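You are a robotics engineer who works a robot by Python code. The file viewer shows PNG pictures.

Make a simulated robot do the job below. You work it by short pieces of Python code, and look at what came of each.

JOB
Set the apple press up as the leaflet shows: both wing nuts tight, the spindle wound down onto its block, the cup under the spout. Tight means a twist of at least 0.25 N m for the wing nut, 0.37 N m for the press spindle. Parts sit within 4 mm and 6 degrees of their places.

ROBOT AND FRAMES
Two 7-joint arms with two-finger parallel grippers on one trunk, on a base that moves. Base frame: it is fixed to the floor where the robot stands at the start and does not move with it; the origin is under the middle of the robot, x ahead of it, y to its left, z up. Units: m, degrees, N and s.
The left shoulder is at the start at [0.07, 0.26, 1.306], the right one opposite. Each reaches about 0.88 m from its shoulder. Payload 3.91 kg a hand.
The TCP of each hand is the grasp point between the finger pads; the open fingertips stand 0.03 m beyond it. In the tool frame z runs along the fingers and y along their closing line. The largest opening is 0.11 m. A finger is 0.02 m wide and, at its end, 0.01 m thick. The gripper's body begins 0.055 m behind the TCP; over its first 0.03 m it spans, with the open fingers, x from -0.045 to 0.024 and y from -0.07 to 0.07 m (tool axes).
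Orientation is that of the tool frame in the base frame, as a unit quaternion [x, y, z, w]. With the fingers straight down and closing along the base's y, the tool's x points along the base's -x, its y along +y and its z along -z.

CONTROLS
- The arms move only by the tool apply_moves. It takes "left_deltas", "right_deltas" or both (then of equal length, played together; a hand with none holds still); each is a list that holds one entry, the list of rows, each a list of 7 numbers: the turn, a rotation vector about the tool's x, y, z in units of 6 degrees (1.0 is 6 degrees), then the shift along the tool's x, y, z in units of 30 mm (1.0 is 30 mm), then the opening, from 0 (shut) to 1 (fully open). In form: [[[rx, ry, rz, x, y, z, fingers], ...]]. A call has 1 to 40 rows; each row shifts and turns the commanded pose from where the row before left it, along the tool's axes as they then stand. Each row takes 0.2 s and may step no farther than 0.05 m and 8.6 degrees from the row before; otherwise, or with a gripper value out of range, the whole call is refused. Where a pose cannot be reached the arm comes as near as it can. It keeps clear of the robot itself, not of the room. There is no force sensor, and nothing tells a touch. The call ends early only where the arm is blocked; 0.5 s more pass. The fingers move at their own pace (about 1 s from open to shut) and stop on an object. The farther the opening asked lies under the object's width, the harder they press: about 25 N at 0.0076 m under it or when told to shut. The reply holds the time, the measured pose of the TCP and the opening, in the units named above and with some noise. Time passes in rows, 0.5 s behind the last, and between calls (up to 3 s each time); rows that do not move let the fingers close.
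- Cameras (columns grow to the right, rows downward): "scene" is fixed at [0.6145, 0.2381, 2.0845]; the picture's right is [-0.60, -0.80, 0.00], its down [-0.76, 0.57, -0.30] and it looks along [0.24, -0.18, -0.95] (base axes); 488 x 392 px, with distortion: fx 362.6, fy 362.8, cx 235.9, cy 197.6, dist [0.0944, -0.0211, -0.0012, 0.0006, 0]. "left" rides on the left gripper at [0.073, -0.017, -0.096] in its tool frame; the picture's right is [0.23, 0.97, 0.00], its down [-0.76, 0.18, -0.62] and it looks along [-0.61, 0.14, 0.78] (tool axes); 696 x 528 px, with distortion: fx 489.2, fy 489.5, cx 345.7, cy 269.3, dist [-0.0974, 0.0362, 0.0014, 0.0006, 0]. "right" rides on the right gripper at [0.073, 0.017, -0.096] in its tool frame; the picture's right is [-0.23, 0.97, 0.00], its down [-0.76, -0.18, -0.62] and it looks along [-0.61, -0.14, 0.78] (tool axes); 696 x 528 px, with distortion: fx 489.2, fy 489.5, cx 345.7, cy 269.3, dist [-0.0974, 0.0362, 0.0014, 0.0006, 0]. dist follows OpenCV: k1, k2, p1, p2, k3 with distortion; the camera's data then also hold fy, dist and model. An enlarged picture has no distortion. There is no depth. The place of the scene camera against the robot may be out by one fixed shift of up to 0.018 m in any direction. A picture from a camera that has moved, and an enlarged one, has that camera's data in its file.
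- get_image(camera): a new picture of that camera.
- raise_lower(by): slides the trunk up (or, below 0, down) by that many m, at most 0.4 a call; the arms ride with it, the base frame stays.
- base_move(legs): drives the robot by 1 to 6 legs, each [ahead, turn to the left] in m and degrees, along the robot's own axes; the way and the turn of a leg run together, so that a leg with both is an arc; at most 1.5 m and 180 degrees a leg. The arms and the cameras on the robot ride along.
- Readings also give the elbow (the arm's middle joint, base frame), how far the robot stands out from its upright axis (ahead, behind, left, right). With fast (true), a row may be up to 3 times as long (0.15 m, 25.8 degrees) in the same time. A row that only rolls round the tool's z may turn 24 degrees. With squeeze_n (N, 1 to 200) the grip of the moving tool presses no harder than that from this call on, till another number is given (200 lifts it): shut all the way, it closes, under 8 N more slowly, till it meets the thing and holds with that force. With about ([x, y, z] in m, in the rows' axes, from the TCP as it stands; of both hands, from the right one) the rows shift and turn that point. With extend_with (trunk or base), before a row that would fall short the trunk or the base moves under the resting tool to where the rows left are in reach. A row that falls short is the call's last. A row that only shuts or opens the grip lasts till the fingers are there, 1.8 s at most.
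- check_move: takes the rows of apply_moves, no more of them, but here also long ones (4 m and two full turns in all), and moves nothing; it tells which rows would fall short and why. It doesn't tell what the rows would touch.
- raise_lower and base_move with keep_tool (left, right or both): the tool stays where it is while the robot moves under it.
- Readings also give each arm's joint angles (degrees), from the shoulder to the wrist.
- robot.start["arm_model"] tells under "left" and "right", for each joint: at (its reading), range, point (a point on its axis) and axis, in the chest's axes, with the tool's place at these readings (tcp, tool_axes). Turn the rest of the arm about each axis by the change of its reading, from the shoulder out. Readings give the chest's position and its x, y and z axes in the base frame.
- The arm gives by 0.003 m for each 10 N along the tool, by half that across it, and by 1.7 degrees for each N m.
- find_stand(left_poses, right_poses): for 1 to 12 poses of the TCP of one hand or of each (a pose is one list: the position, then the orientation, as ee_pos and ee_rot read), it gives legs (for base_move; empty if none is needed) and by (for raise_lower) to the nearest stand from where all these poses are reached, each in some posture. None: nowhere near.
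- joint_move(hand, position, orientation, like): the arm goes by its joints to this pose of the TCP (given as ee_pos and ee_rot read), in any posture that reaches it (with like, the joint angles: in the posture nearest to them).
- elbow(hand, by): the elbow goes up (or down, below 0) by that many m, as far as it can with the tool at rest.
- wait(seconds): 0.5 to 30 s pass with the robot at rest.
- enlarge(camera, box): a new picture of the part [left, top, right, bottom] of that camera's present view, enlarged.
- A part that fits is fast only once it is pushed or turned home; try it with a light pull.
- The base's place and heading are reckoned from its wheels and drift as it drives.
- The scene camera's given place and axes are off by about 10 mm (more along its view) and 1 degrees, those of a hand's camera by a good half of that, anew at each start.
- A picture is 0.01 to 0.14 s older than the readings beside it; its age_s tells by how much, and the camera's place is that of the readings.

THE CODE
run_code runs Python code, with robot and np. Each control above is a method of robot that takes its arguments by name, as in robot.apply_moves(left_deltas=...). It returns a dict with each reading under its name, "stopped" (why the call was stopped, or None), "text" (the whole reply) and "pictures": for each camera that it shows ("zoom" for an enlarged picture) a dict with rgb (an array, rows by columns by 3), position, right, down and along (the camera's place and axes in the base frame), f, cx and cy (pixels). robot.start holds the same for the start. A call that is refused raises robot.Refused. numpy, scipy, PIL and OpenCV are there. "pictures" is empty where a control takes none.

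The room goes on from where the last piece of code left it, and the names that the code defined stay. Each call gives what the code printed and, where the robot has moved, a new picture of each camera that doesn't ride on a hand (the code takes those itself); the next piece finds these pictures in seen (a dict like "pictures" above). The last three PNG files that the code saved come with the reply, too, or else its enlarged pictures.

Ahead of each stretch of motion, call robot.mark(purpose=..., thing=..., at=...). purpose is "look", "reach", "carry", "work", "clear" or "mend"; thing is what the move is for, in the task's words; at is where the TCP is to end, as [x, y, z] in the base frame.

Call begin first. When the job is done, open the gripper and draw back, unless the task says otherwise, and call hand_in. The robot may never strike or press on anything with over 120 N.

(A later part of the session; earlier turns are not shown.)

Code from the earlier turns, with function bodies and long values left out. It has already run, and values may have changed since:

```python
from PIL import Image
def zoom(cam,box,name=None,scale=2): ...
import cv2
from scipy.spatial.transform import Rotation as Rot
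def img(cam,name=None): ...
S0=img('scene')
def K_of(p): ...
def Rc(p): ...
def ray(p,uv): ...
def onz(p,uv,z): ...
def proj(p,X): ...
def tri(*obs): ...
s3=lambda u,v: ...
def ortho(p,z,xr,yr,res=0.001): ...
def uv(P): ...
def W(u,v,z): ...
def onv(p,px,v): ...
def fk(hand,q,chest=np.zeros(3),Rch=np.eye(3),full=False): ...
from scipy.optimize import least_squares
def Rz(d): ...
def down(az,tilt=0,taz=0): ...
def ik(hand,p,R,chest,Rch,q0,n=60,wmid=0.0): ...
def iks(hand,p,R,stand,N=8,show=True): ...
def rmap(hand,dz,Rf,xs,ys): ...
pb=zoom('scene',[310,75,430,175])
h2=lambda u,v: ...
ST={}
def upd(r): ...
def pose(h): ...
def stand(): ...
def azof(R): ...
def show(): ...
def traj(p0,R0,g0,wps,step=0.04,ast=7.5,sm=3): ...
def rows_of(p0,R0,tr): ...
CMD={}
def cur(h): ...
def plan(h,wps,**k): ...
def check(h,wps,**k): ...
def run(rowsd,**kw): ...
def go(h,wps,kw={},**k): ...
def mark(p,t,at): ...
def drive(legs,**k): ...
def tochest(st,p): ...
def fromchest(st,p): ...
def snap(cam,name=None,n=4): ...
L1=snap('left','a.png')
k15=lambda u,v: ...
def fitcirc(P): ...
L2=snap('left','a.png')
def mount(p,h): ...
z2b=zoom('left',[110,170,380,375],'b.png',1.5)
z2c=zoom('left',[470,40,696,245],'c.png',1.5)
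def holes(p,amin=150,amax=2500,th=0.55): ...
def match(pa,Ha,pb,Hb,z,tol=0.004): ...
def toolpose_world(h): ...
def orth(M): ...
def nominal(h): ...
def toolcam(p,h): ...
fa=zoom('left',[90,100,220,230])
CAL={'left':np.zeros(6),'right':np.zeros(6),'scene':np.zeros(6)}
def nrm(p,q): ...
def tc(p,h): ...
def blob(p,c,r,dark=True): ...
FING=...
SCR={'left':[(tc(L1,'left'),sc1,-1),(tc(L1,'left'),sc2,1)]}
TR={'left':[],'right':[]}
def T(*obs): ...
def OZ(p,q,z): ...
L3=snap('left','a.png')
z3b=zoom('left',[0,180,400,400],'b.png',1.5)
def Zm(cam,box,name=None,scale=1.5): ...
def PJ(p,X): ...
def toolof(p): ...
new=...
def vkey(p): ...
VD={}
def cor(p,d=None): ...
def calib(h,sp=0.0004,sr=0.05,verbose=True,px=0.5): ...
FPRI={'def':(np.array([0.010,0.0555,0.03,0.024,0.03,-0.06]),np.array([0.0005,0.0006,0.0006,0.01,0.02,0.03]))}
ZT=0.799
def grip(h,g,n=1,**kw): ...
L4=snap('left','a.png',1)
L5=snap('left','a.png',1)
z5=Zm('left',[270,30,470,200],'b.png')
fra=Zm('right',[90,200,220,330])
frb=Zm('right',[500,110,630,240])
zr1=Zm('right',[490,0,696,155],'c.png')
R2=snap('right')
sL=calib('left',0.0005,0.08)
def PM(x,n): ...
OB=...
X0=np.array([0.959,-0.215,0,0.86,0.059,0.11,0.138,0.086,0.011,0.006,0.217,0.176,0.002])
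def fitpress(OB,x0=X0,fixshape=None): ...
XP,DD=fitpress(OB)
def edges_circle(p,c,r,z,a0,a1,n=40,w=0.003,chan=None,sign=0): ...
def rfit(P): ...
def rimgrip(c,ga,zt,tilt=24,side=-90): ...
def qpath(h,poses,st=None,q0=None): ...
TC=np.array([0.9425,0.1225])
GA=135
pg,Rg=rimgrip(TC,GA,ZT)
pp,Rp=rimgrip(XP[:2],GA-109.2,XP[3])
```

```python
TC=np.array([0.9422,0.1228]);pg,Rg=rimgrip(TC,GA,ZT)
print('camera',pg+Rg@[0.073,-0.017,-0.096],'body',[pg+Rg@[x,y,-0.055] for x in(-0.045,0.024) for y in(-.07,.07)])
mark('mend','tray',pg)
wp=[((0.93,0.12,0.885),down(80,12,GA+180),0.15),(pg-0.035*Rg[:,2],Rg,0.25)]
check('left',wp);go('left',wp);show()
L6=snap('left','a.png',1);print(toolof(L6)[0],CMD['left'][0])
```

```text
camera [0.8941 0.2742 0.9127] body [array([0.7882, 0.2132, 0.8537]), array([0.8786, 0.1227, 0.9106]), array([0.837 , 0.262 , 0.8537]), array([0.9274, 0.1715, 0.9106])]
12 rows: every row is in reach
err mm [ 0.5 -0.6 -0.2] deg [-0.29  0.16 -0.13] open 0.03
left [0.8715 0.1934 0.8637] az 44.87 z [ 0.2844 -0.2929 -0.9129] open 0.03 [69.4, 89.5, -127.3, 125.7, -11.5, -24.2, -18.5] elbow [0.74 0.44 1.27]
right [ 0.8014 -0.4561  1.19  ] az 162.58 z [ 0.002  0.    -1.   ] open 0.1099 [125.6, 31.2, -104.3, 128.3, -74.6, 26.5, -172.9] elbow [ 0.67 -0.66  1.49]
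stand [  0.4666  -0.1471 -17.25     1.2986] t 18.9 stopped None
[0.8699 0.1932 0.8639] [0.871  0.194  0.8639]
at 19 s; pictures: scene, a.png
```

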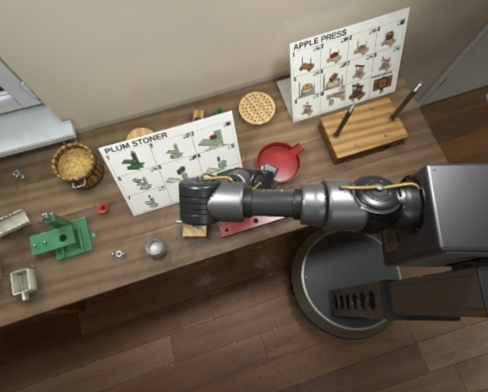

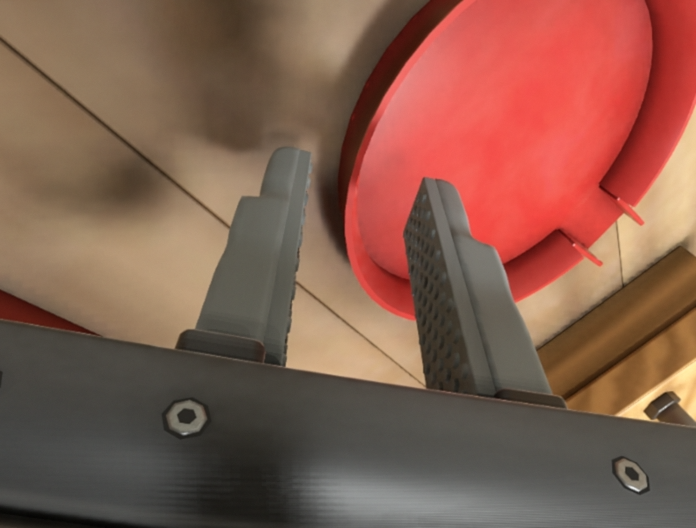

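```python
z6=Zm('left',[530,160,696,290],'a.png');z6b=Zm('left',[290,90,470,330],'b.png');z6c=Zm('left',[580,340,696,430],'c.png')
for n,P in dict(tipL=(0.9668,0.0088,0.812),inL=(0.9527,0.0479,0.812),inR=(0.9818,0.0584,0.812),seamfoot=(0.9907,-0.0715,0.799),footB=(1.0408,-0.0744,0.799)).items(): print(n,PJ(z6,P)*1.5+.25)
print(PJ(z6c,PM(XP,'n_L'))*1.5+.25)
```

```text
tipL [[439.7389 589.816 ]]
inL [[269.2959 467.2807]]
inR [[549.9678 189.4917]]
seamfoot [[578.2215 730.2776]]
footB [[941.7198 490.0812]]
[[749.4666 545.0351]]
at 19 s; pictures: a.png, b.png, c.png
```

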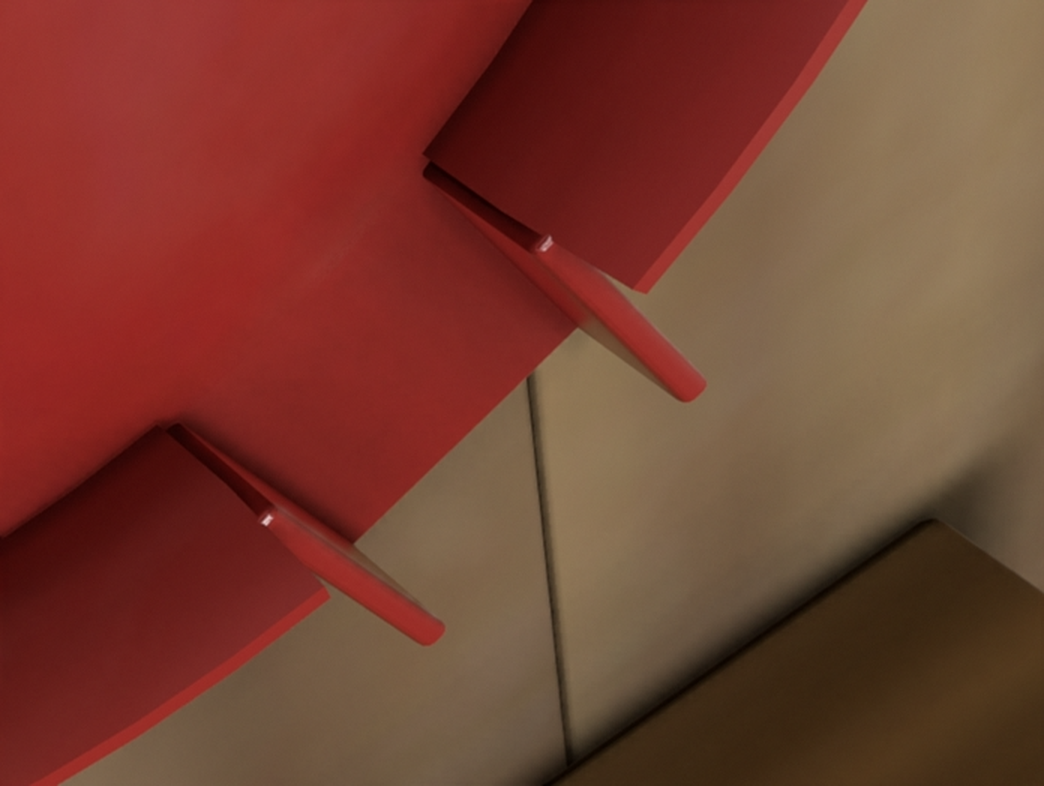

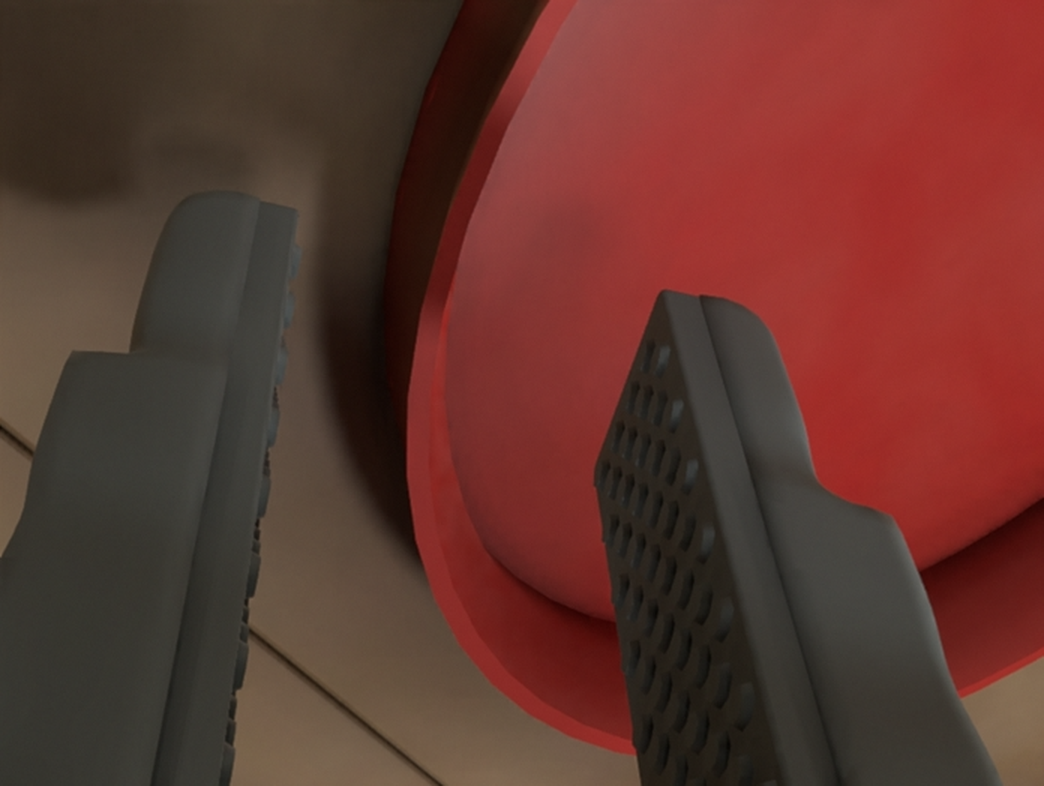

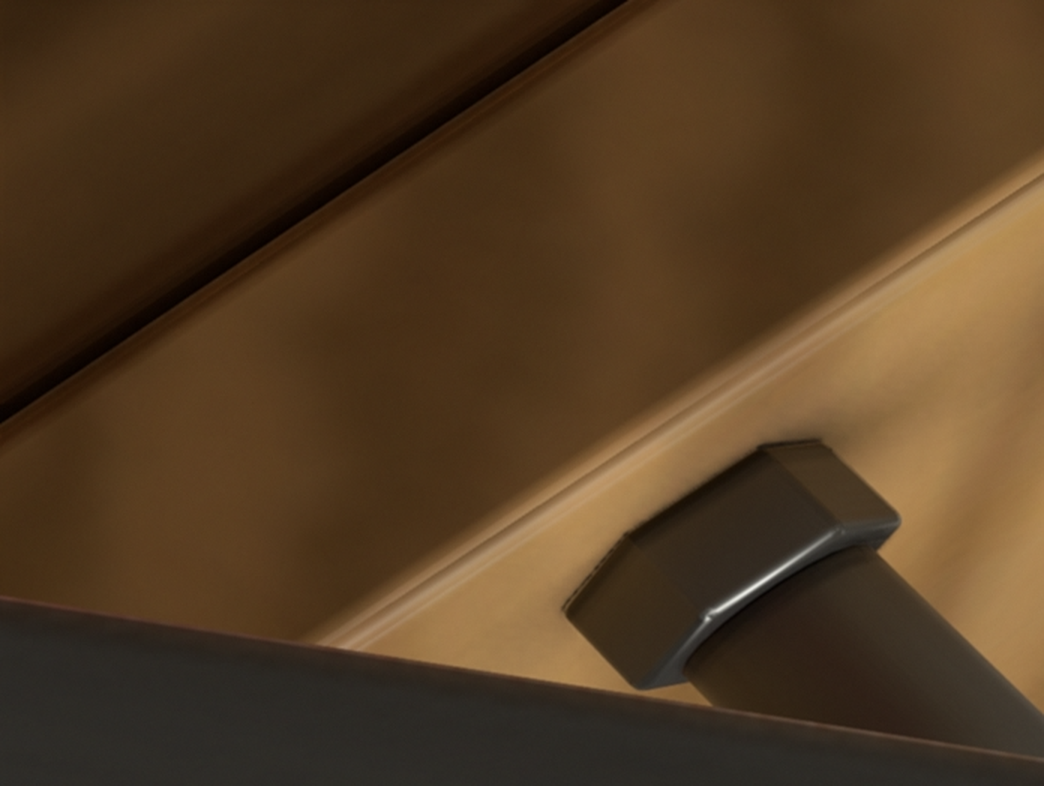

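```python
new['seam/foot'].append((z6,k15(569,767)));new['footB'].append((z6,k15(931,519)))
n2={'inL':[(z5,k15(339,237)),(z6,k15(268,519))],'inR':[(z5,k15(769,341)),(z6,k15(546,243))],'tipL':[(z5,k15(232,756)),(z6,k15(432,633))],
'rimR':[(z5,k15(779,462)),(z6,k15(646,294))],'rimL':[(z5,k15(291,348)),(z6,k15(330,598))],'flR':[(z5,k15(763,249)),(z6,k15(424,153))],'flL':[(z5,k15(354,146)),(z6,k15(158,423))],
'hex1':[(z2b,k15(514,391)),(z6c,k15(708,617))],'hex2':[(z2b,k15(574,417)),(z6c,k15(838,533))],'hex1b':[(z2b,k15(520,362)),(z6c,k15(628,534))]}
TR['left']+=list(n2.values())
for sp,sr in((0.001,0.15),(0.0005,0.08)):
    sL=calib('left',sp,sr)
    for k,t in n2.items(): print(k,T(*t))
    for k in('seam/foot','footB','footF'): print(k,T(*new[k]))
    print(T(*TR['left'][3]))
    for k,v in VD.items(): print(k,(v[:3]*1e3).round(1),np.degrees(v[3:]).round(2))
```

```text
dt mm [-2.9276  2.274   5.8428] dr deg [ 0.3157 -0.4226 -0.2446] 
sd [0.6619 0.6333 1.4437] [0.2087 0.2295 0.0936] rest [ 0.0097  0.0559  0.03    0.0238  0.025  -0.0646] rms 0.36 max 1.51 view dev (np.float64(1.1146529664754352), np.float64(0.13320062670407645))
inL (array([0.9511, 0.0488, 0.8154]), [0.0, 0.0])
inR (array([0.9799, 0.0591, 0.8152]), [0.0001, 0.0001])
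tipL (array([0.9651, 0.0101, 0.8147]), [0.0, 0.0])
rimR (array([0.9836, 0.0543, 0.8217]), [0.0, 0.0])
rimL (array([0.9514, 0.0427, 0.8218]), [0.0001, 0.0001])
flR (array([0.9792, 0.0616, 0.8027]), [0.0, 0.0])
flL (array([0.9503, 0.0513, 0.8027]), [0.0, 0.0])
hex1 (array([ 0.9499, -0.0853,  0.8772]), [0.0, 0.0])
hex2 (array([ 0.9611, -0.085 ,  0.8773]), [0.0, 0.0])
hex1b (array([ 0.9496, -0.085 ,  0.8697]), [0.0002, 0.0002])
seam/foot (array([ 0.9896, -0.0711,  0.801 ]), [0.0002, 0.0005, 0.0005])
footB (array([ 1.0387, -0.0717,  0.8009]), [0.0001, 0.0004, 0.0002])
footF (array([ 0.8709, -0.0742,  0.8004]), [0.0001, 0.0001])
(array([1.1557, 0.1195, 0.8175]), [0.0, 0.0])
(np.float64(0.8971), np.float64(-0.1797), np.float64(1.1254)) [-0.4  0.1  0.2] [ 0.02 -0.09 -0.04]
(np.float64(0.8994), np.float64(-0.1584), np.float64(1.1778)) [0.3 0.2 0.2] [-0.03  0.08 -0.03]
(np.float64(0.9128), np.float64(-0.2141), np.float64(0.9795)) [-0.2  0.3 -0.5] [-0.05 -0.02  0.04]
(np.float64(0.9132), np.float64(-0.2135), np.float64(0.9693)) [-0.8 -0.1 -0.2] [ 0.01 -0.04  0.  ]
(np.float64(0.9277), np.float64(-0.02), np.float64(0.9441)) [ 0.4 -1.1  0. ] [ 0.13  0.03 -0.04]
dt mm [-3.1275  2.1945  5.5375] dr deg [ 0.2857 -0.3528 -0.2873] 
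sd [0.4799 0.5207 1.3338] [0.1529 0.1632 0.087 ] rest [ 0.0097  0.056   0.0301  0.0237  0.0253 -0.0645] rms 0.44 max 1.87 view dev (np.float64(0.9334801856297591), np.float64(0.11248741089248311))
inL (array([0.9511, 0.049 , 0.8159]), [0.0, 0.0])
inR (array([0.9799, 0.0593, 0.8156]), [0.0001, 0.0001])
tipL (array([0.965 , 0.0105, 0.8152]), [0.0, 0.0])
rimR (array([0.9835, 0.0545, 0.8222]), [0.0, 0.0])
rimL (array([0.9514, 0.0429, 0.8222]), [0.0001, 0.0001])
flR (array([0.9791, 0.0618, 0.8031]), [0.0, 0.0])
flL (array([0.9503, 0.0515, 0.8032]), [0.0, 0.0])
hex1 (array([ 0.9499, -0.0848,  0.8779]), [0.0, 0.0])
hex2 (array([ 0.9611, -0.0845,  0.878 ]), [0.0, 0.0])
hex1b (array([ 0.9497, -0.0845,  0.8704]), [0.0002, 0.0002])
seam/foot (array([ 0.9897, -0.0706,  0.8017]), [0.0002, 0.0005, 0.0006])
footB (array([ 1.0387, -0.0712,  0.8015]), [0.0002, 0.0004, 0.0002])
footF (array([ 0.8711, -0.0742,  0.8004]), [0.0001, 0.0001])
(array([1.1548, 0.1199, 0.819 ]), [0.0, 0.0])
(np.float64(0.8971), np.float64(-0.1797), np.float64(1.1254)) [-0.5  0.   0.2] [ 0.01 -0.08 -0.03]
(np.float64(0.8994), np.float64(-0.1584), np.float64(1.1778)) [0.3 0.2 0.2] [-0.03  0.07 -0.01]
(np.float64(0.9128), np.float64(-0.2141), np.float64(0.9795)) [-0.1  0.3 -0.3] [-0.05 -0.02  0.02]
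(np.float64(0.9132), np.float64(-0.2135), np.float64(0.9693)) [-0.7 -0.1 -0.2] [ 0.01 -0.04 -0.01]
(np.float64(0.9277), np.float64(-0.02), np.float64(0.9441)) [ 0.3 -0.9 -0.1] [ 0.11  0.03 -0.04]
at 19 s; pictures: none, as the robot has not moved
```

```python
sL=calib('left',0.0008,0.1,False);ZT=0.801
a=T((z5,k15(780,425)),(z6,k15(633,289)))[0];b=T(*n2['flR'])[0];c=T(*n2['rimR'])[0];print(a,b,c,np.degrees(np.arctan2(np.linalg.norm((a-b)[:2]),(a-b)[2])))
for p,n in((L5,'L5'),(L6,'L6')):
    E=edges_circle(p,(0.941,0.123),0.081,0.822,-120,30 if n=='L6' else 0,120,0.003,chan=[1,-1,0],sign=-1)
    print(n,rfit([OZ(p,q,0.822) for q in E]))
print('floor L6',fitcirc([OZ(z6b,k15(*q),0.803) for q in [(448,400),(462,490),(490,555),(550,603),(612,622),(925,570),(1040,497)]]+[OZ(z6,k15(*q),0.803) for q in[(0,537),(158,423),(424,153),(530,0)]]+[OZ(L6,(653,40),0.803)]))
print('rim L6',fitcirc([OZ(z6b,k15(*q),0.822) for q in [(548,0),(458,180),(413,350),(410,500),(450,632),(540,722),(632,755),(960,697)]]+[OZ(z6,k15(*q),0.822) for q in[(60,785),(330,598),(646,294),(868,0)]]))
OB+=[(z6,k15(931,519),'f_BL')]
XP,DD=fitpress(OB,XP)
```

```text
[0.9821 0.0565 0.8219] [0.9791 0.0617 0.8029] [0.9836 0.0544 0.8218] 17.434305966087788
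L5 (array([0.9399, 0.1239]), np.float64(0.08173613830470235), np.float64(0.00031145148360513193), 84)
L6 (array([0.9376, 0.1301]), np.float64(0.08678049554376896), np.float64(0.0005937172614092546), 67)
floor L6 (array([0.9402, 0.1231]), np.float64(0.0723652700492771), np.float64(0.0010135130104007614))
rim L6 (array([0.9399, 0.1241]), np.float64(0.08191968083197597), np.float64(0.00019025664192559686))
press [ 0.9569 -0.205   0.7683  0.8678  0.0577  0.108   0.1337  0.0849  0.0108  0.0072  0.2198  0.1788  0.0013] 
sd [0.0009 0.0013 0.1907 0.0009] rms 0.89 max 5.02
right [ 0.4 -0.3 -2.4] [-0.27 -0.06 -0.5 ]
scene [ 12.4  16.  -10.6] [-0.77 -0.78 -0.7 ]
left [-0.1  0.   0.4] [ 0.04  0.01 -0.  ]
left [ 0.2  0.2 -0. ] [-0.02  0.02 -0.01]
left [-0.1 -0.   0. ] [ 0.01 -0.01 -0.01]
at 19 s; pictures: none, as the robot has not moved
```

```python
TC=np.array([0.9400,0.1238])
def rimgrip(c,ga,zt,tilt=19,side=-90):
    er=np.array([np.cos(np.radians(ga)),np.sin(np.radians(ga)),0]);R=down(ga+side,tilt,ga+180)
    tip=np.array([c[0],c[1],zt+0.004])+er*0.0745
    return tip-0.03*R[:,2],R
pg,Rg=rimgrip(TC,GA,ZT)
go('left',[(pg-0.02*Rg[:,2],Rg,0.14,0.012),(pg,Rg,0.10,0.01)])
grip('left',0.0)
L7=snap('left','a.png',1);print(toolof(L7)[0],pg)
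```

```text
err mm [ 0.4 -1.  -0.8] deg [ 0.24  0.26 -0.19] open 0.0112
opening 0.0061
[0.8805 0.1828 0.834 ] [0.8804 0.1834 0.8334]
at 21 s; pictures: scene, a.png
```

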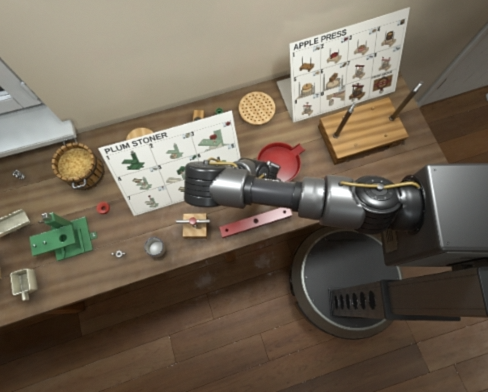

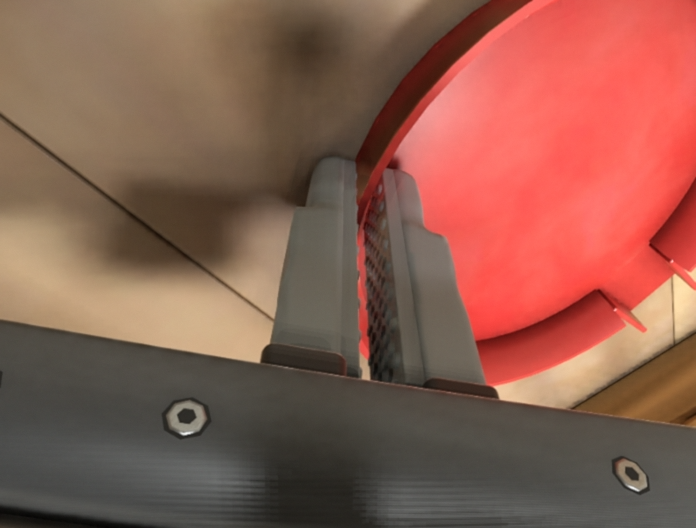

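```python
z7=Zm('left',[290,120,450,260],None,1)
mark('carry','tray',(1.03,-0.17,0.90))
go('left',[(pg+[0,0,0.02],None,0.0,0.007)])
L8=snap('left',None,1);z8=Zm('left',[290,120,450,260],None,1);print(toolof(L8)[0])
Image.fromarray(np.hstack([L7['rgb'],L8['rgb']])).save('a.png');Image.fromarray(np.hstack([z7['rgb'],z8['rgb']])).save('b.png')
```

```text
err mm [1.2 0.7 0.1] deg [ 0.11  0.46 -0.12] open 0.0064
[0.8813 0.1842 0.8535]
at 22 s; pictures: scene, a.png, b.png
```

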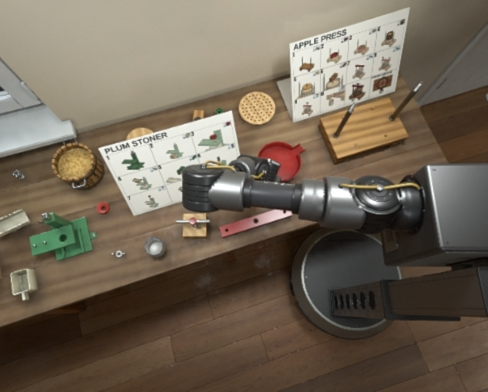

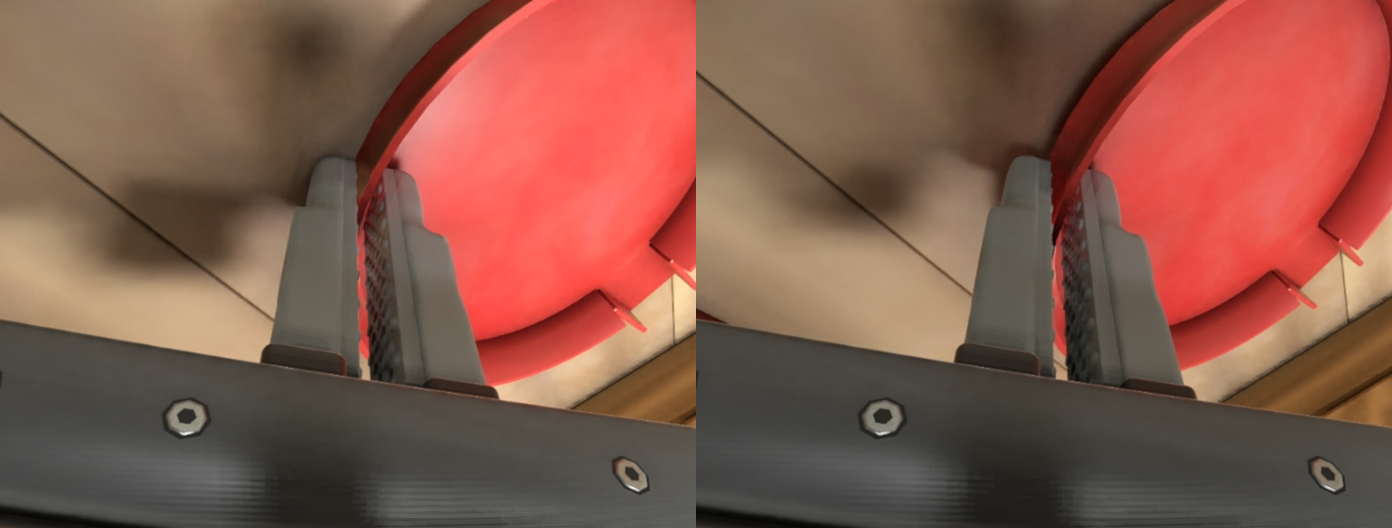

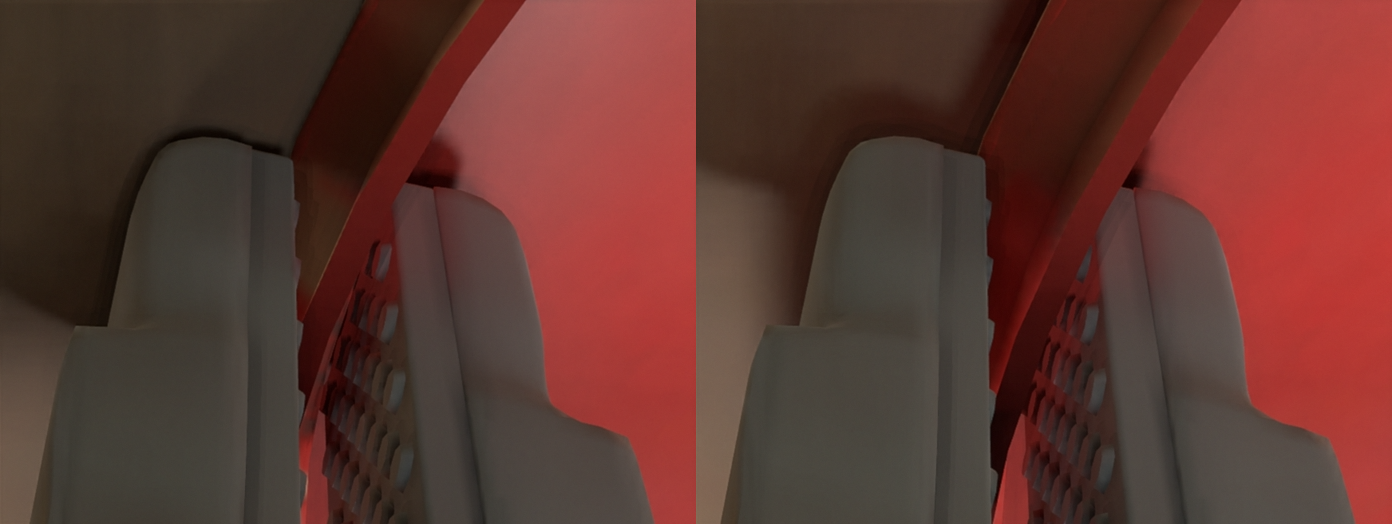

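```python
def rerr(p,R): return np.degrees(Rot.from_matrix(toolof(p)[1]@R.T).as_rotvec())
print(rerr(L6,down(45,24,315)),rerr(L7,Rg),rerr(L8,Rg))
# tray pose from known points
z8b=Zm('left',[540,200,696,330],'a.png')
z8c=Zm('left',[330,150,410,290],None);Image.fromarray(np.clip(cv2.resize(z8c['rgb'],None,fx=1.5,fy=1.5,interpolation=cv2.INTER_CUBIC)*1.7,0,255).astype('uint8')).save('b.png')
ss=Zm('scene',[235,125,325,200],'c.png',2)
```

```text
[-0.3465  0.1595 -0.1696] [ 0.2448  0.247  -0.0136] [ 0.1471  0.3961 -0.1591]
at 22 s; pictures: a.png, b.png, c.png
```

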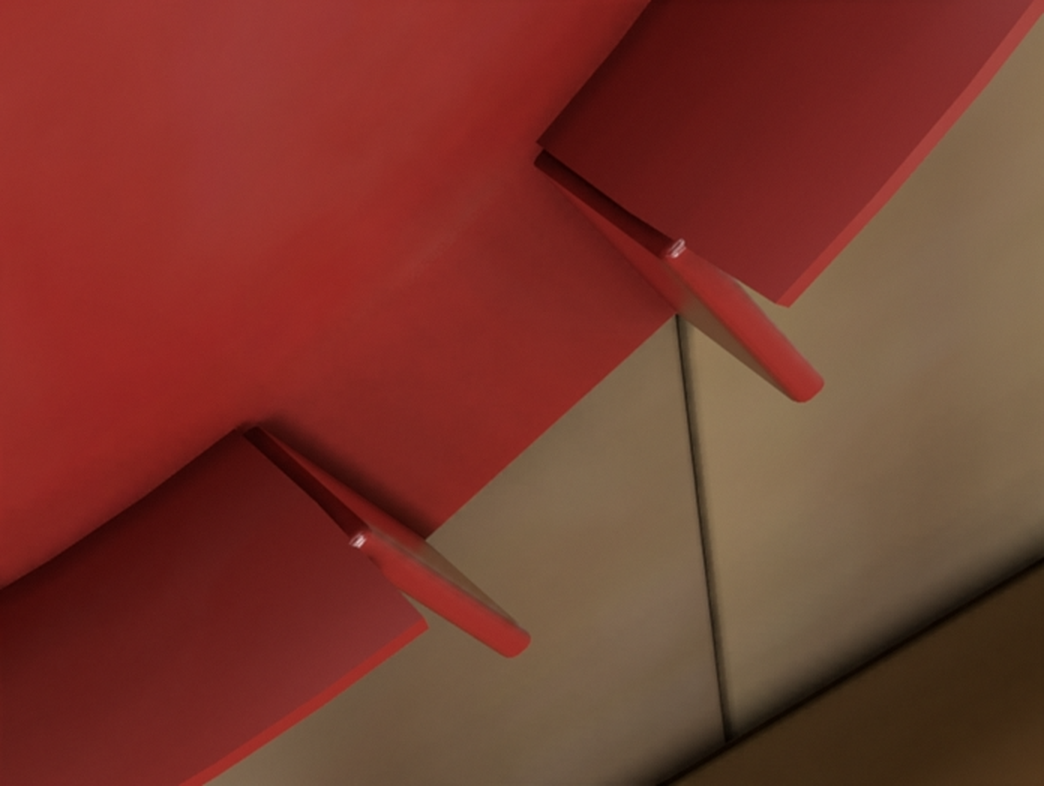

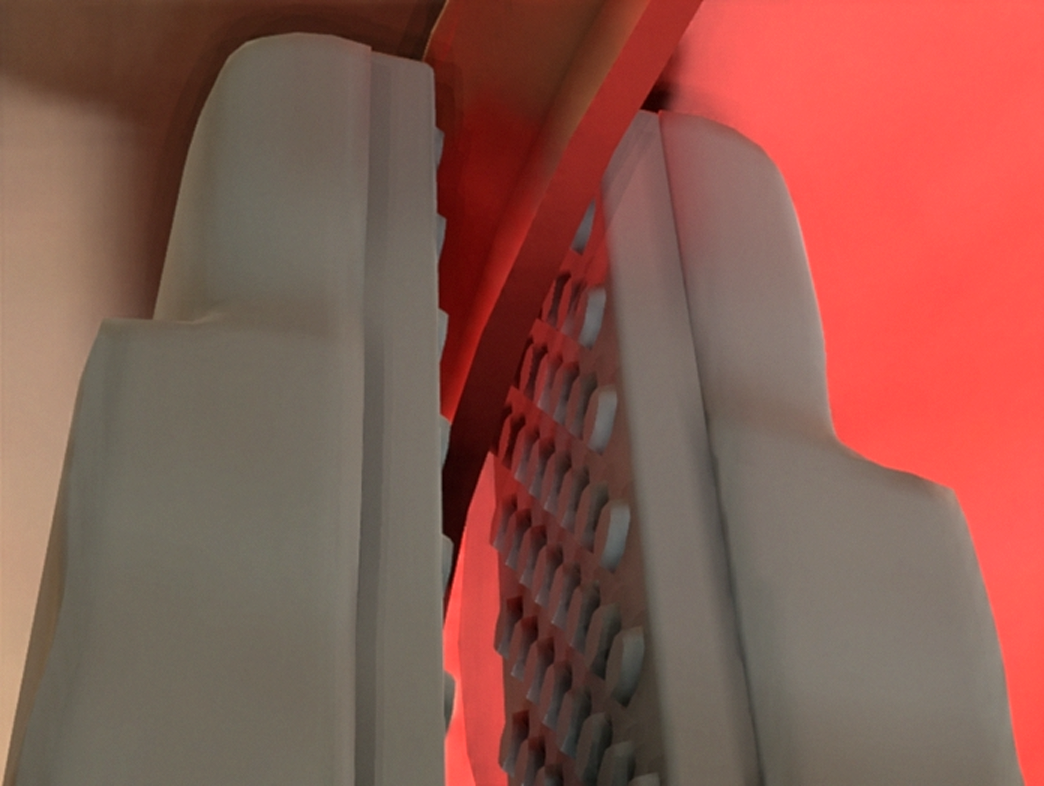

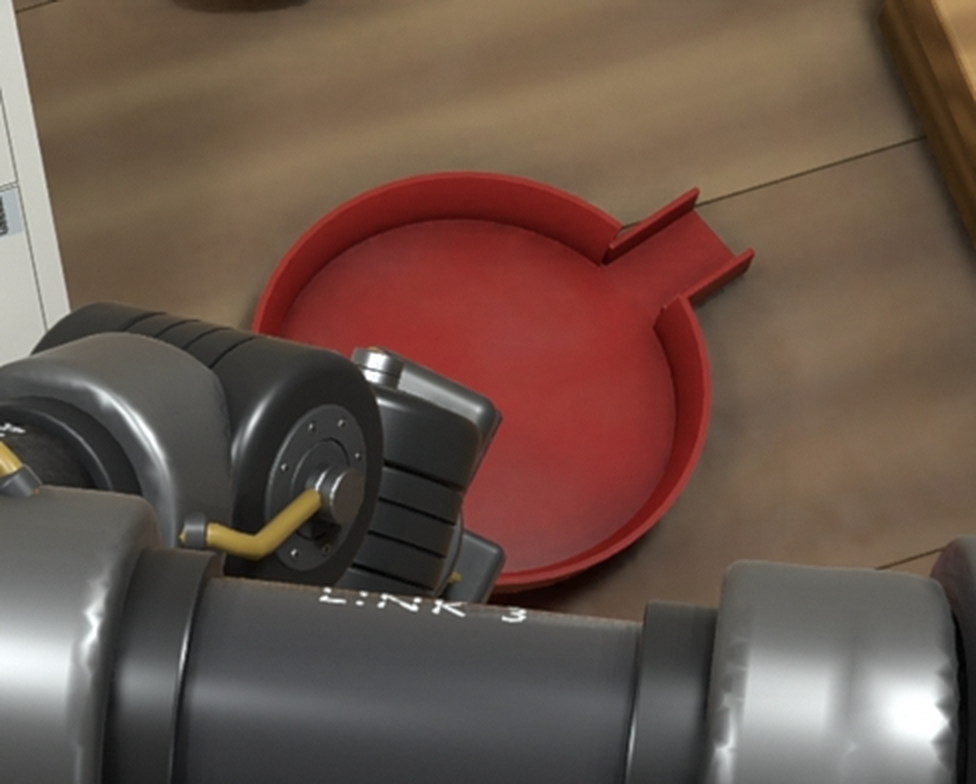

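```python
def TOOL(p): return cor(tc(p,p['cam']))
for z in (0.012,):
    print('after outer',[onz(TOOL(z8c),k15(*q),z)[:2]*1e3 for q in[(650,0),(530,200),(480,320),(445,425)]])
    print('after inner',[onz(TOOL(z8c),k15(*q),z)[:2]*1e3 for q in[(700,0),(590,200),(535,320),(490,455),(447,620)]])
    print('before outer',[onz(TOOL(z7),q,z)[:2]*1e3 for q in[(485,0),(400,125),(345,225),(303,320)]])
    print('before inner',[onz(TOOL(z7),q,z)[:2]*1e3 for q in[(525,0),(430,135),(365,255),(322,360),(300,450)]])
print('tips',onz(TOOL(z8c),k15(434,66),0.03)*1e3,onz(TOOL(z8c),k15(641,108),0.03)*1e3)
print('bottom edge',[onz(TOOL(z8c),k15(*q),0.032)[:2]*1e3 for q in[(445,0),(424,60)]],[onz(TOOL(z7),q,0.032)[:2]*1e3 for q in[(362,0),(294,148)]])
# tray model points (tray frame: x along spout), pose by PnP
az0=-70.2;TP={k:Rz(-az0)@(T(*t)[0]-[TC[0],TC[1],ZT]) for k,t in n2.items() if not k.startswith('hex')};print(TP)
def pnp(obs,x0):
    pre=[(cor(p),nrm(p,q),P,p['f']) for p,q,P in obs]
    def res(x):
        R=Rz(x[5])@Rot.from_rotvec(np.radians([x[3],x[4],0])).as_matrix();o=[]
        for c,m,P,f in pre:
            X=Rc(c).T@(x[:3]+R@P-c['position']);o.append((X[:2]/X[2]-m)*f)
        return np.concatenate(o)
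    s=least_squares(res,x0,x_scale=[.001]*3+[1]*3);print(s.x,'rms px',np.sqrt(np.mean(s.fun**2)).round(2));return s.x
pnp([(z8b,k15(*q),TP[k]) for k,q in dict(inL=(359,541),inR=(677,248),tipL=(517,643),rimR=(789,307),rimL=(427,627),flR=(538,142),flL=(236,429)).items()],[0.94,0.124,0.81,0,5,-70]);
```

```text
after outer [array([22.9657,  1.7864]), array([12.9503, -0.6302]), array([ 6.6583, -1.2512]), array([ 0.9092, -1.4384])]
after inner [array([23.4358,  3.7797]), array([13.5454,  1.8848]), array([7.2222, 1.1273]), array([-0.2078,  0.9723]), array([-9.9337,  1.33  ])]
before outer [array([30.6651,  2.798 ]), array([21.8383,  0.058 ]), array([14.3587, -1.5063]), array([ 6.8593, -2.4388])]
before inner [array([31.2094,  5.1117]), array([21.6243,  2.0639]), array([12.5509,  0.3224]), array([ 4.1065, -0.4204]), array([-3.4804, -0.087 ])]
tips [ 9.6762 -3.9854 30.    ] [ 9.8404  6.4817 30.    ]
bottom edge [array([12.2608, -4.0501]), array([ 8.9416, -4.3049])] [array([21.7306, -1.5847]), array([ 9.6229, -3.5763])]
{'inL': array([ 0.0743, -0.0149,  0.0145]), 'inR': array([0.0743, 0.0157, 0.0143]), 'tipL': array([ 0.1153, -0.0149,  0.0139]), 'rimR': array([0.0801, 0.0175, 0.0208]), 'rimL': array([ 0.0801, -0.0167,  0.0209]), 'flR': array([0.0717, 0.0158, 0.0019]), 'flL': array([ 0.0716, -0.0148,  0.0019])}
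[  0.9376   0.1249   0.8124  -2.5946   5.1686 -71.6281] rms px 0.64
at 22 s; pictures: none, as the robot has not moved
```

```python
go('left',[(pg+[0,0,0.045],None,0.0,0.009)])
L9=snap('left',None,1);z9=Zm('left',[540,200,696,330],'b.png')
Image.fromarray(np.hstack([L8['rgb'],L9['rgb']])).save('a.png');print(rerr(L9,Rg))
```

```text
err mm [ 0.1 -0.1 -0.1] deg [ 0.11  0.46 -0.12] open 0.0064
[0.0731 0.4914 0.0121]
at 24 s; pictures: scene, b.png, a.png
```

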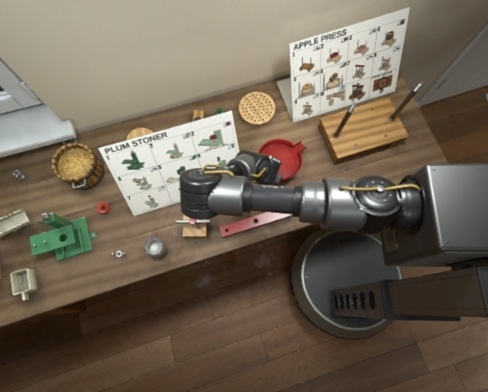

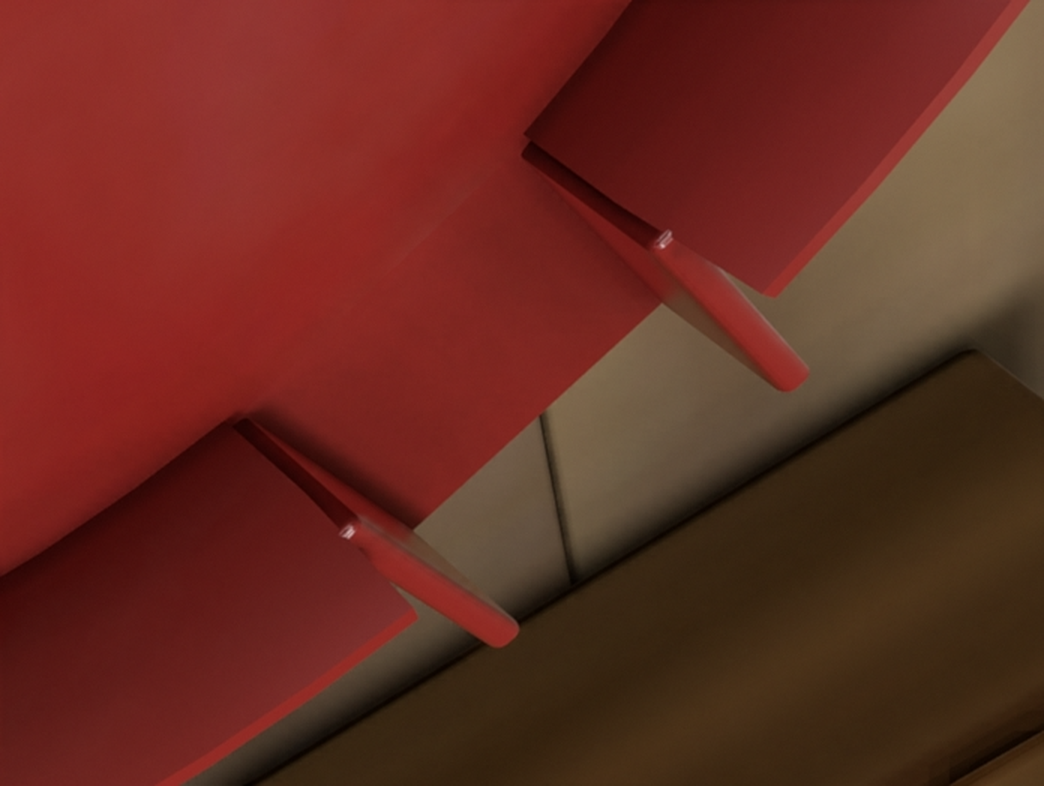

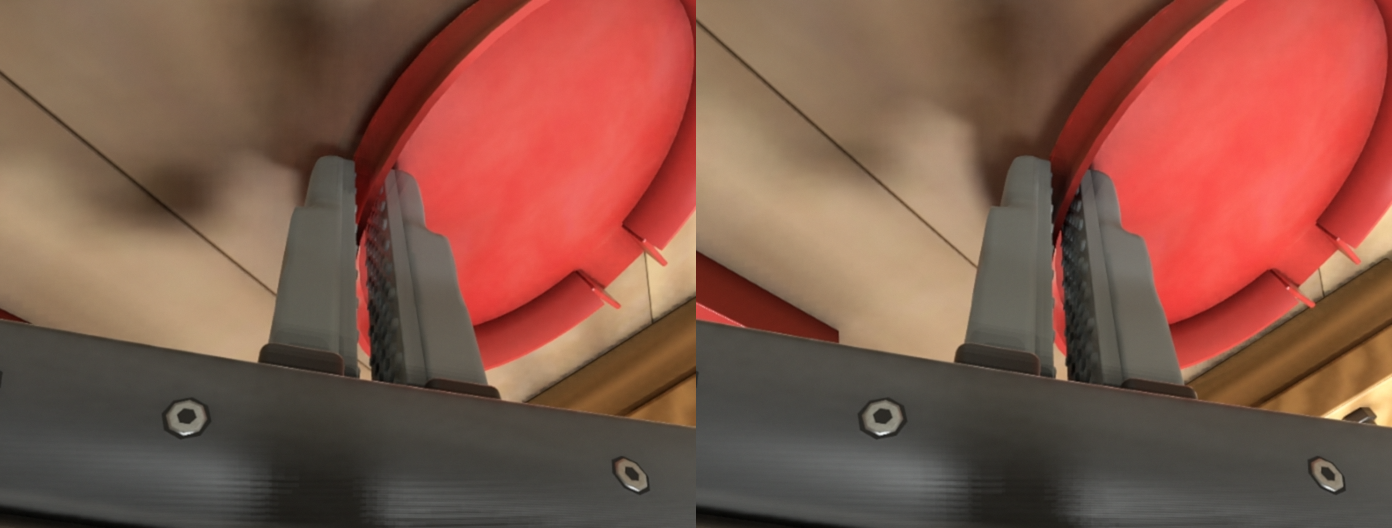

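```python
x=pnp([(z9,k15(*q),TP[k]) for k,q in dict(inL=(348,532),inR=(664,239),tipL=(505,633),rimR=(775,297),rimL=(416,617),flR=(525,134),flL=(225,421)).items()],[0.94,0.124,0.835,0,5,-70])
def poseR(x): return Rz(x[5])@Rot.from_rotvec(np.radians([x[3],x[4],0])).as_matrix()
t9,R9=toolof(z9);HO=(R9.T@(x[:3]-t9),R9.T@poseR(x));print(HO)
def handfor(HO,p,R):
    Rh=R@HO[1].T;return np.array(p)-Rh@HO[0],Rh
PC=XP[:2].copy();PY=XP[2];ZB=XP[3]
way=[((0.938,0.12,0.90),-72),((0.935,0.10,1.02),-82),((0.935,0.05,1.11),-100),((0.94,-0.05,1.125),-130),((0.95,-0.15,1.125),-162),((PC[0],PC[1],1.12),-179.3),((PC[0],PC[1],1.05),-179.3),((PC[0],PC[1],ZB+0.035),-179.3)]
wp=[handfor(HO,p,Rz(a))+(0.0,) for p,a in way]
qpath('left',[w[:2] for w in wp])
p,R=wp[-1][:2];print('camera',p+R@[0.073,-0.017,-0.096],'body',[(p+R@[x,y,-0.055]).round(3) for x in(-0.045,0.024) for y in(-.07,.07)])
print('leafA corner',OZ(z2c,k15(135,620),ZT))
check('left',wp,step=0.03)
```

```text
[  0.936    0.1231   0.8361  -2.8595   5.4323 -71.4587] rms px 0.71
(array([-0.0018,  0.0639,  0.0657]), array([[-0.4454,  0.8953, -0.0027],
       [ 0.8127,  0.4055,  0.4185],
       [ 0.3758,  0.1842, -0.9082]]))
[0.879 0.182 0.933] e 0.0000 [  62.   96. -103.  135.  -29.  -23.   -9.] elb [0.71 0.45 1.3 ] j5 [0.82 0.29 1.17]
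[0.888 0.172 1.053] e 0.0000 [ 67. 101. -73. 143. -59.  -3.   3.] elb [0.69 0.45 1.32] j5 [0.83 0.27 1.3 ]
[0.913 0.133 1.143] e 0.0000 [ 77.  89. -53. 140. -80.  20.   1.] elb [0.76 0.43 1.31] j5 [0.86 0.23 1.38]
[0.962 0.033 1.158] e 0.0000 [109.  66. -92. 125. -75.  26. -21.] elb [0.87 0.35 1.36] j5 [0.95 0.13 1.4 ]
[ 1.012 -0.091  1.158] e 0.0000 [ 114.   38. -109.   99.  -68.   38.  -51.] elb [0.95 0.19 1.42] j5 [ 1.04 -0.02  1.4 ]
[ 1.034 -0.168  1.153] e 0.0000 [ 114.   19. -118.   81.  -66.   50.  -71.] elb [0.96 0.08 1.44] j5 [ 1.07 -0.13  1.39]
[ 1.034 -0.168  1.083] e 0.0000 [ 106.   20. -116.   81.  -64.   42.  -72.] elb [0.98 0.08 1.39] j5 [ 1.08 -0.13  1.33]
[ 1.034 -0.168  0.936] e 0.0000 [  88.   18. -114.   71.  -62.   31.  -80.] elb [0.99 0.06 1.28] j5 [ 1.09 -0.13  1.19]
camera [ 1.1167 -0.2074  1.0156] body [array([ 1.09 , -0.088,  0.957]), array([ 0.977, -0.146,  1.015]), array([ 1.122, -0.15 ,  0.956]), array([ 1.009, -0.208,  1.015])]
leafA corner [1.0847 0.0112 0.801 ]
30 rows: every row is in reach
at 24 s; pictures: scene
```

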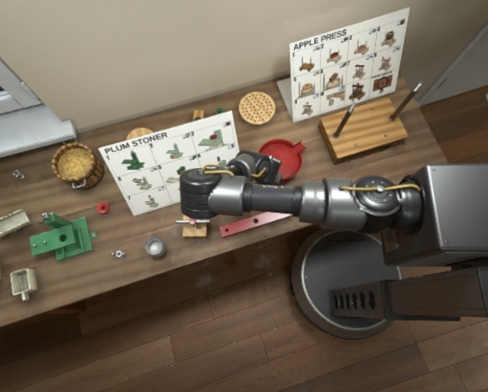

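```python
mark('carry','tray',handfor(HO,(PC[0],PC[1],ZB),Rz(-179.3))[0])
go('left',wp,step=0.03);show()
L10=snap('left','a.png',1);z10=Zm('left',[520,180,696,330],'b.png');R3=snap('right','c.png',1)
```

```text
err mm [ 0.7 -0.9 -1.3] deg [-0.08 -0.26  0.12] open 0.0061
left [ 1.0346 -0.1686  0.9344] az -62.73 z [-0.369  -0.1909 -0.9096] open 0.0061 [89.1, 17.5, -118.4, 71.2, -57.1, 32.0, -77.6] elbow [0.99 0.06 1.29]
right [ 0.8016 -0.4565  1.1899] az 162.58 z [ 0.  0. -1.] open 0.1099 [126.0, 30.8, -106.7, 128.7, -72.4, 25.4, -172.4] elbow [ 0.67 -0.66  1.5 ]
stand [  0.4666  -0.1471 -17.25     1.3061] t 30.1 stopped None
at 30 s; pictures: scene, a.png, b.png, c.png
```

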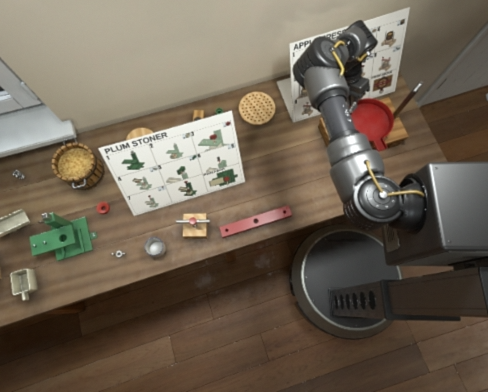

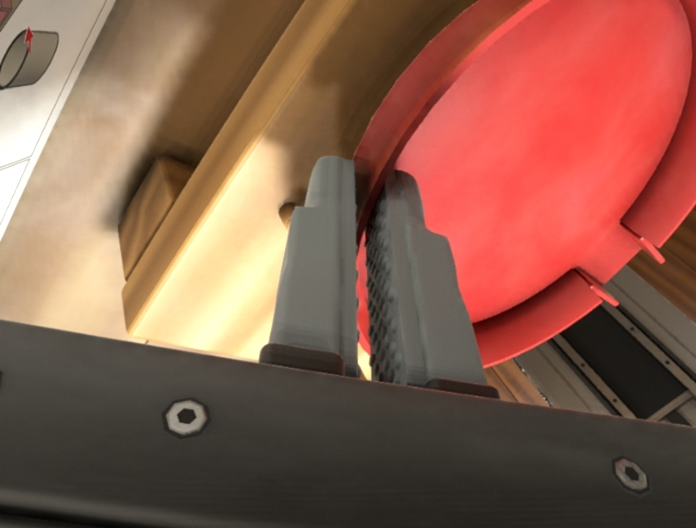

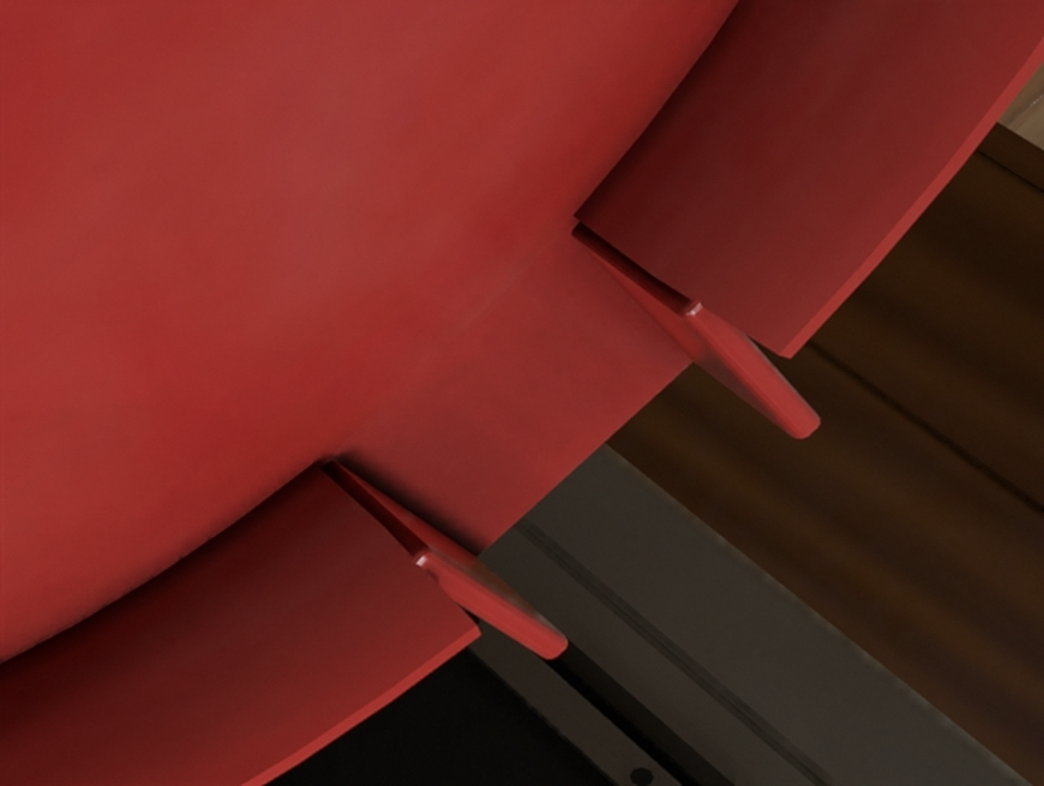

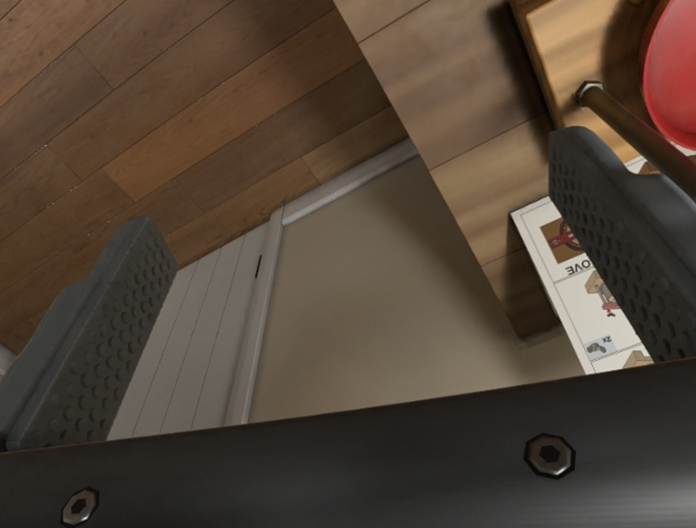

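```python
x=pnp([(z10,k15(*q),TP[k]) for k,q in dict(inL=(423,561),inR=(695,309),tipL=(556,645),rimR=(789,358),rimL=(480,632),flR=(574,217),flL=(320,460)).items()],[0.957,-0.205,0.9,0,0,-180])
z10b=Zm('left',[90,140,330,360],None)
def overlay(p,pts,name,scale=1.5,lines=(),gain=1.0):
    im=cv2.resize(np.clip(p['rgb']*gain,0,255).astype('uint8'),None,fx=scale,fy=scale,interpolation=cv2.INTER_CUBIC)
    for P in pts:
        q=(PJ(p,P)[0]+.5)*scale-.5
        if np.abs(q).max()<5000: cv2.circle(im,(int(round(q[0])),int(round(q[1]))),4,(0,255,0),1)
    for Ln in lines:
        q=(PJ(p,np.array(Ln))+.5)*scale-.5;cv2.polylines(im,[np.round(np.clip(q,-9000,9000)).astype('i4')],False,(0,255,255),1,cv2.LINE_AA)
    Image.fromarray(im).save(name)
def circ(c,r,z,n=73): a=np.linspace(0,2*np.pi,n);return np.c_[c[0]+r*np.cos(a),c[1]+r*np.sin(a),np.full(n,z)]
overlay(z10b,[PM(XP,n) for n in('c_BL','p_BL','p0_BL','f_BL')],'a.png')
CAL['scene']=DD[vkey(pb)]
ss=Zm('scene',[345,85,425,160],None)
overlay(ss,[PM(XP,n) for n in('c_FR','p_FR','n_R','c_BR')],'b.png',2,[circ(x,0.0817,x[2]+0.021)])
```

```text
[   0.9546   -0.2067    0.9006    0.334     0.5577 -179.0984] rms px 0.97
at 30 s; pictures: a.png, b.png
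```

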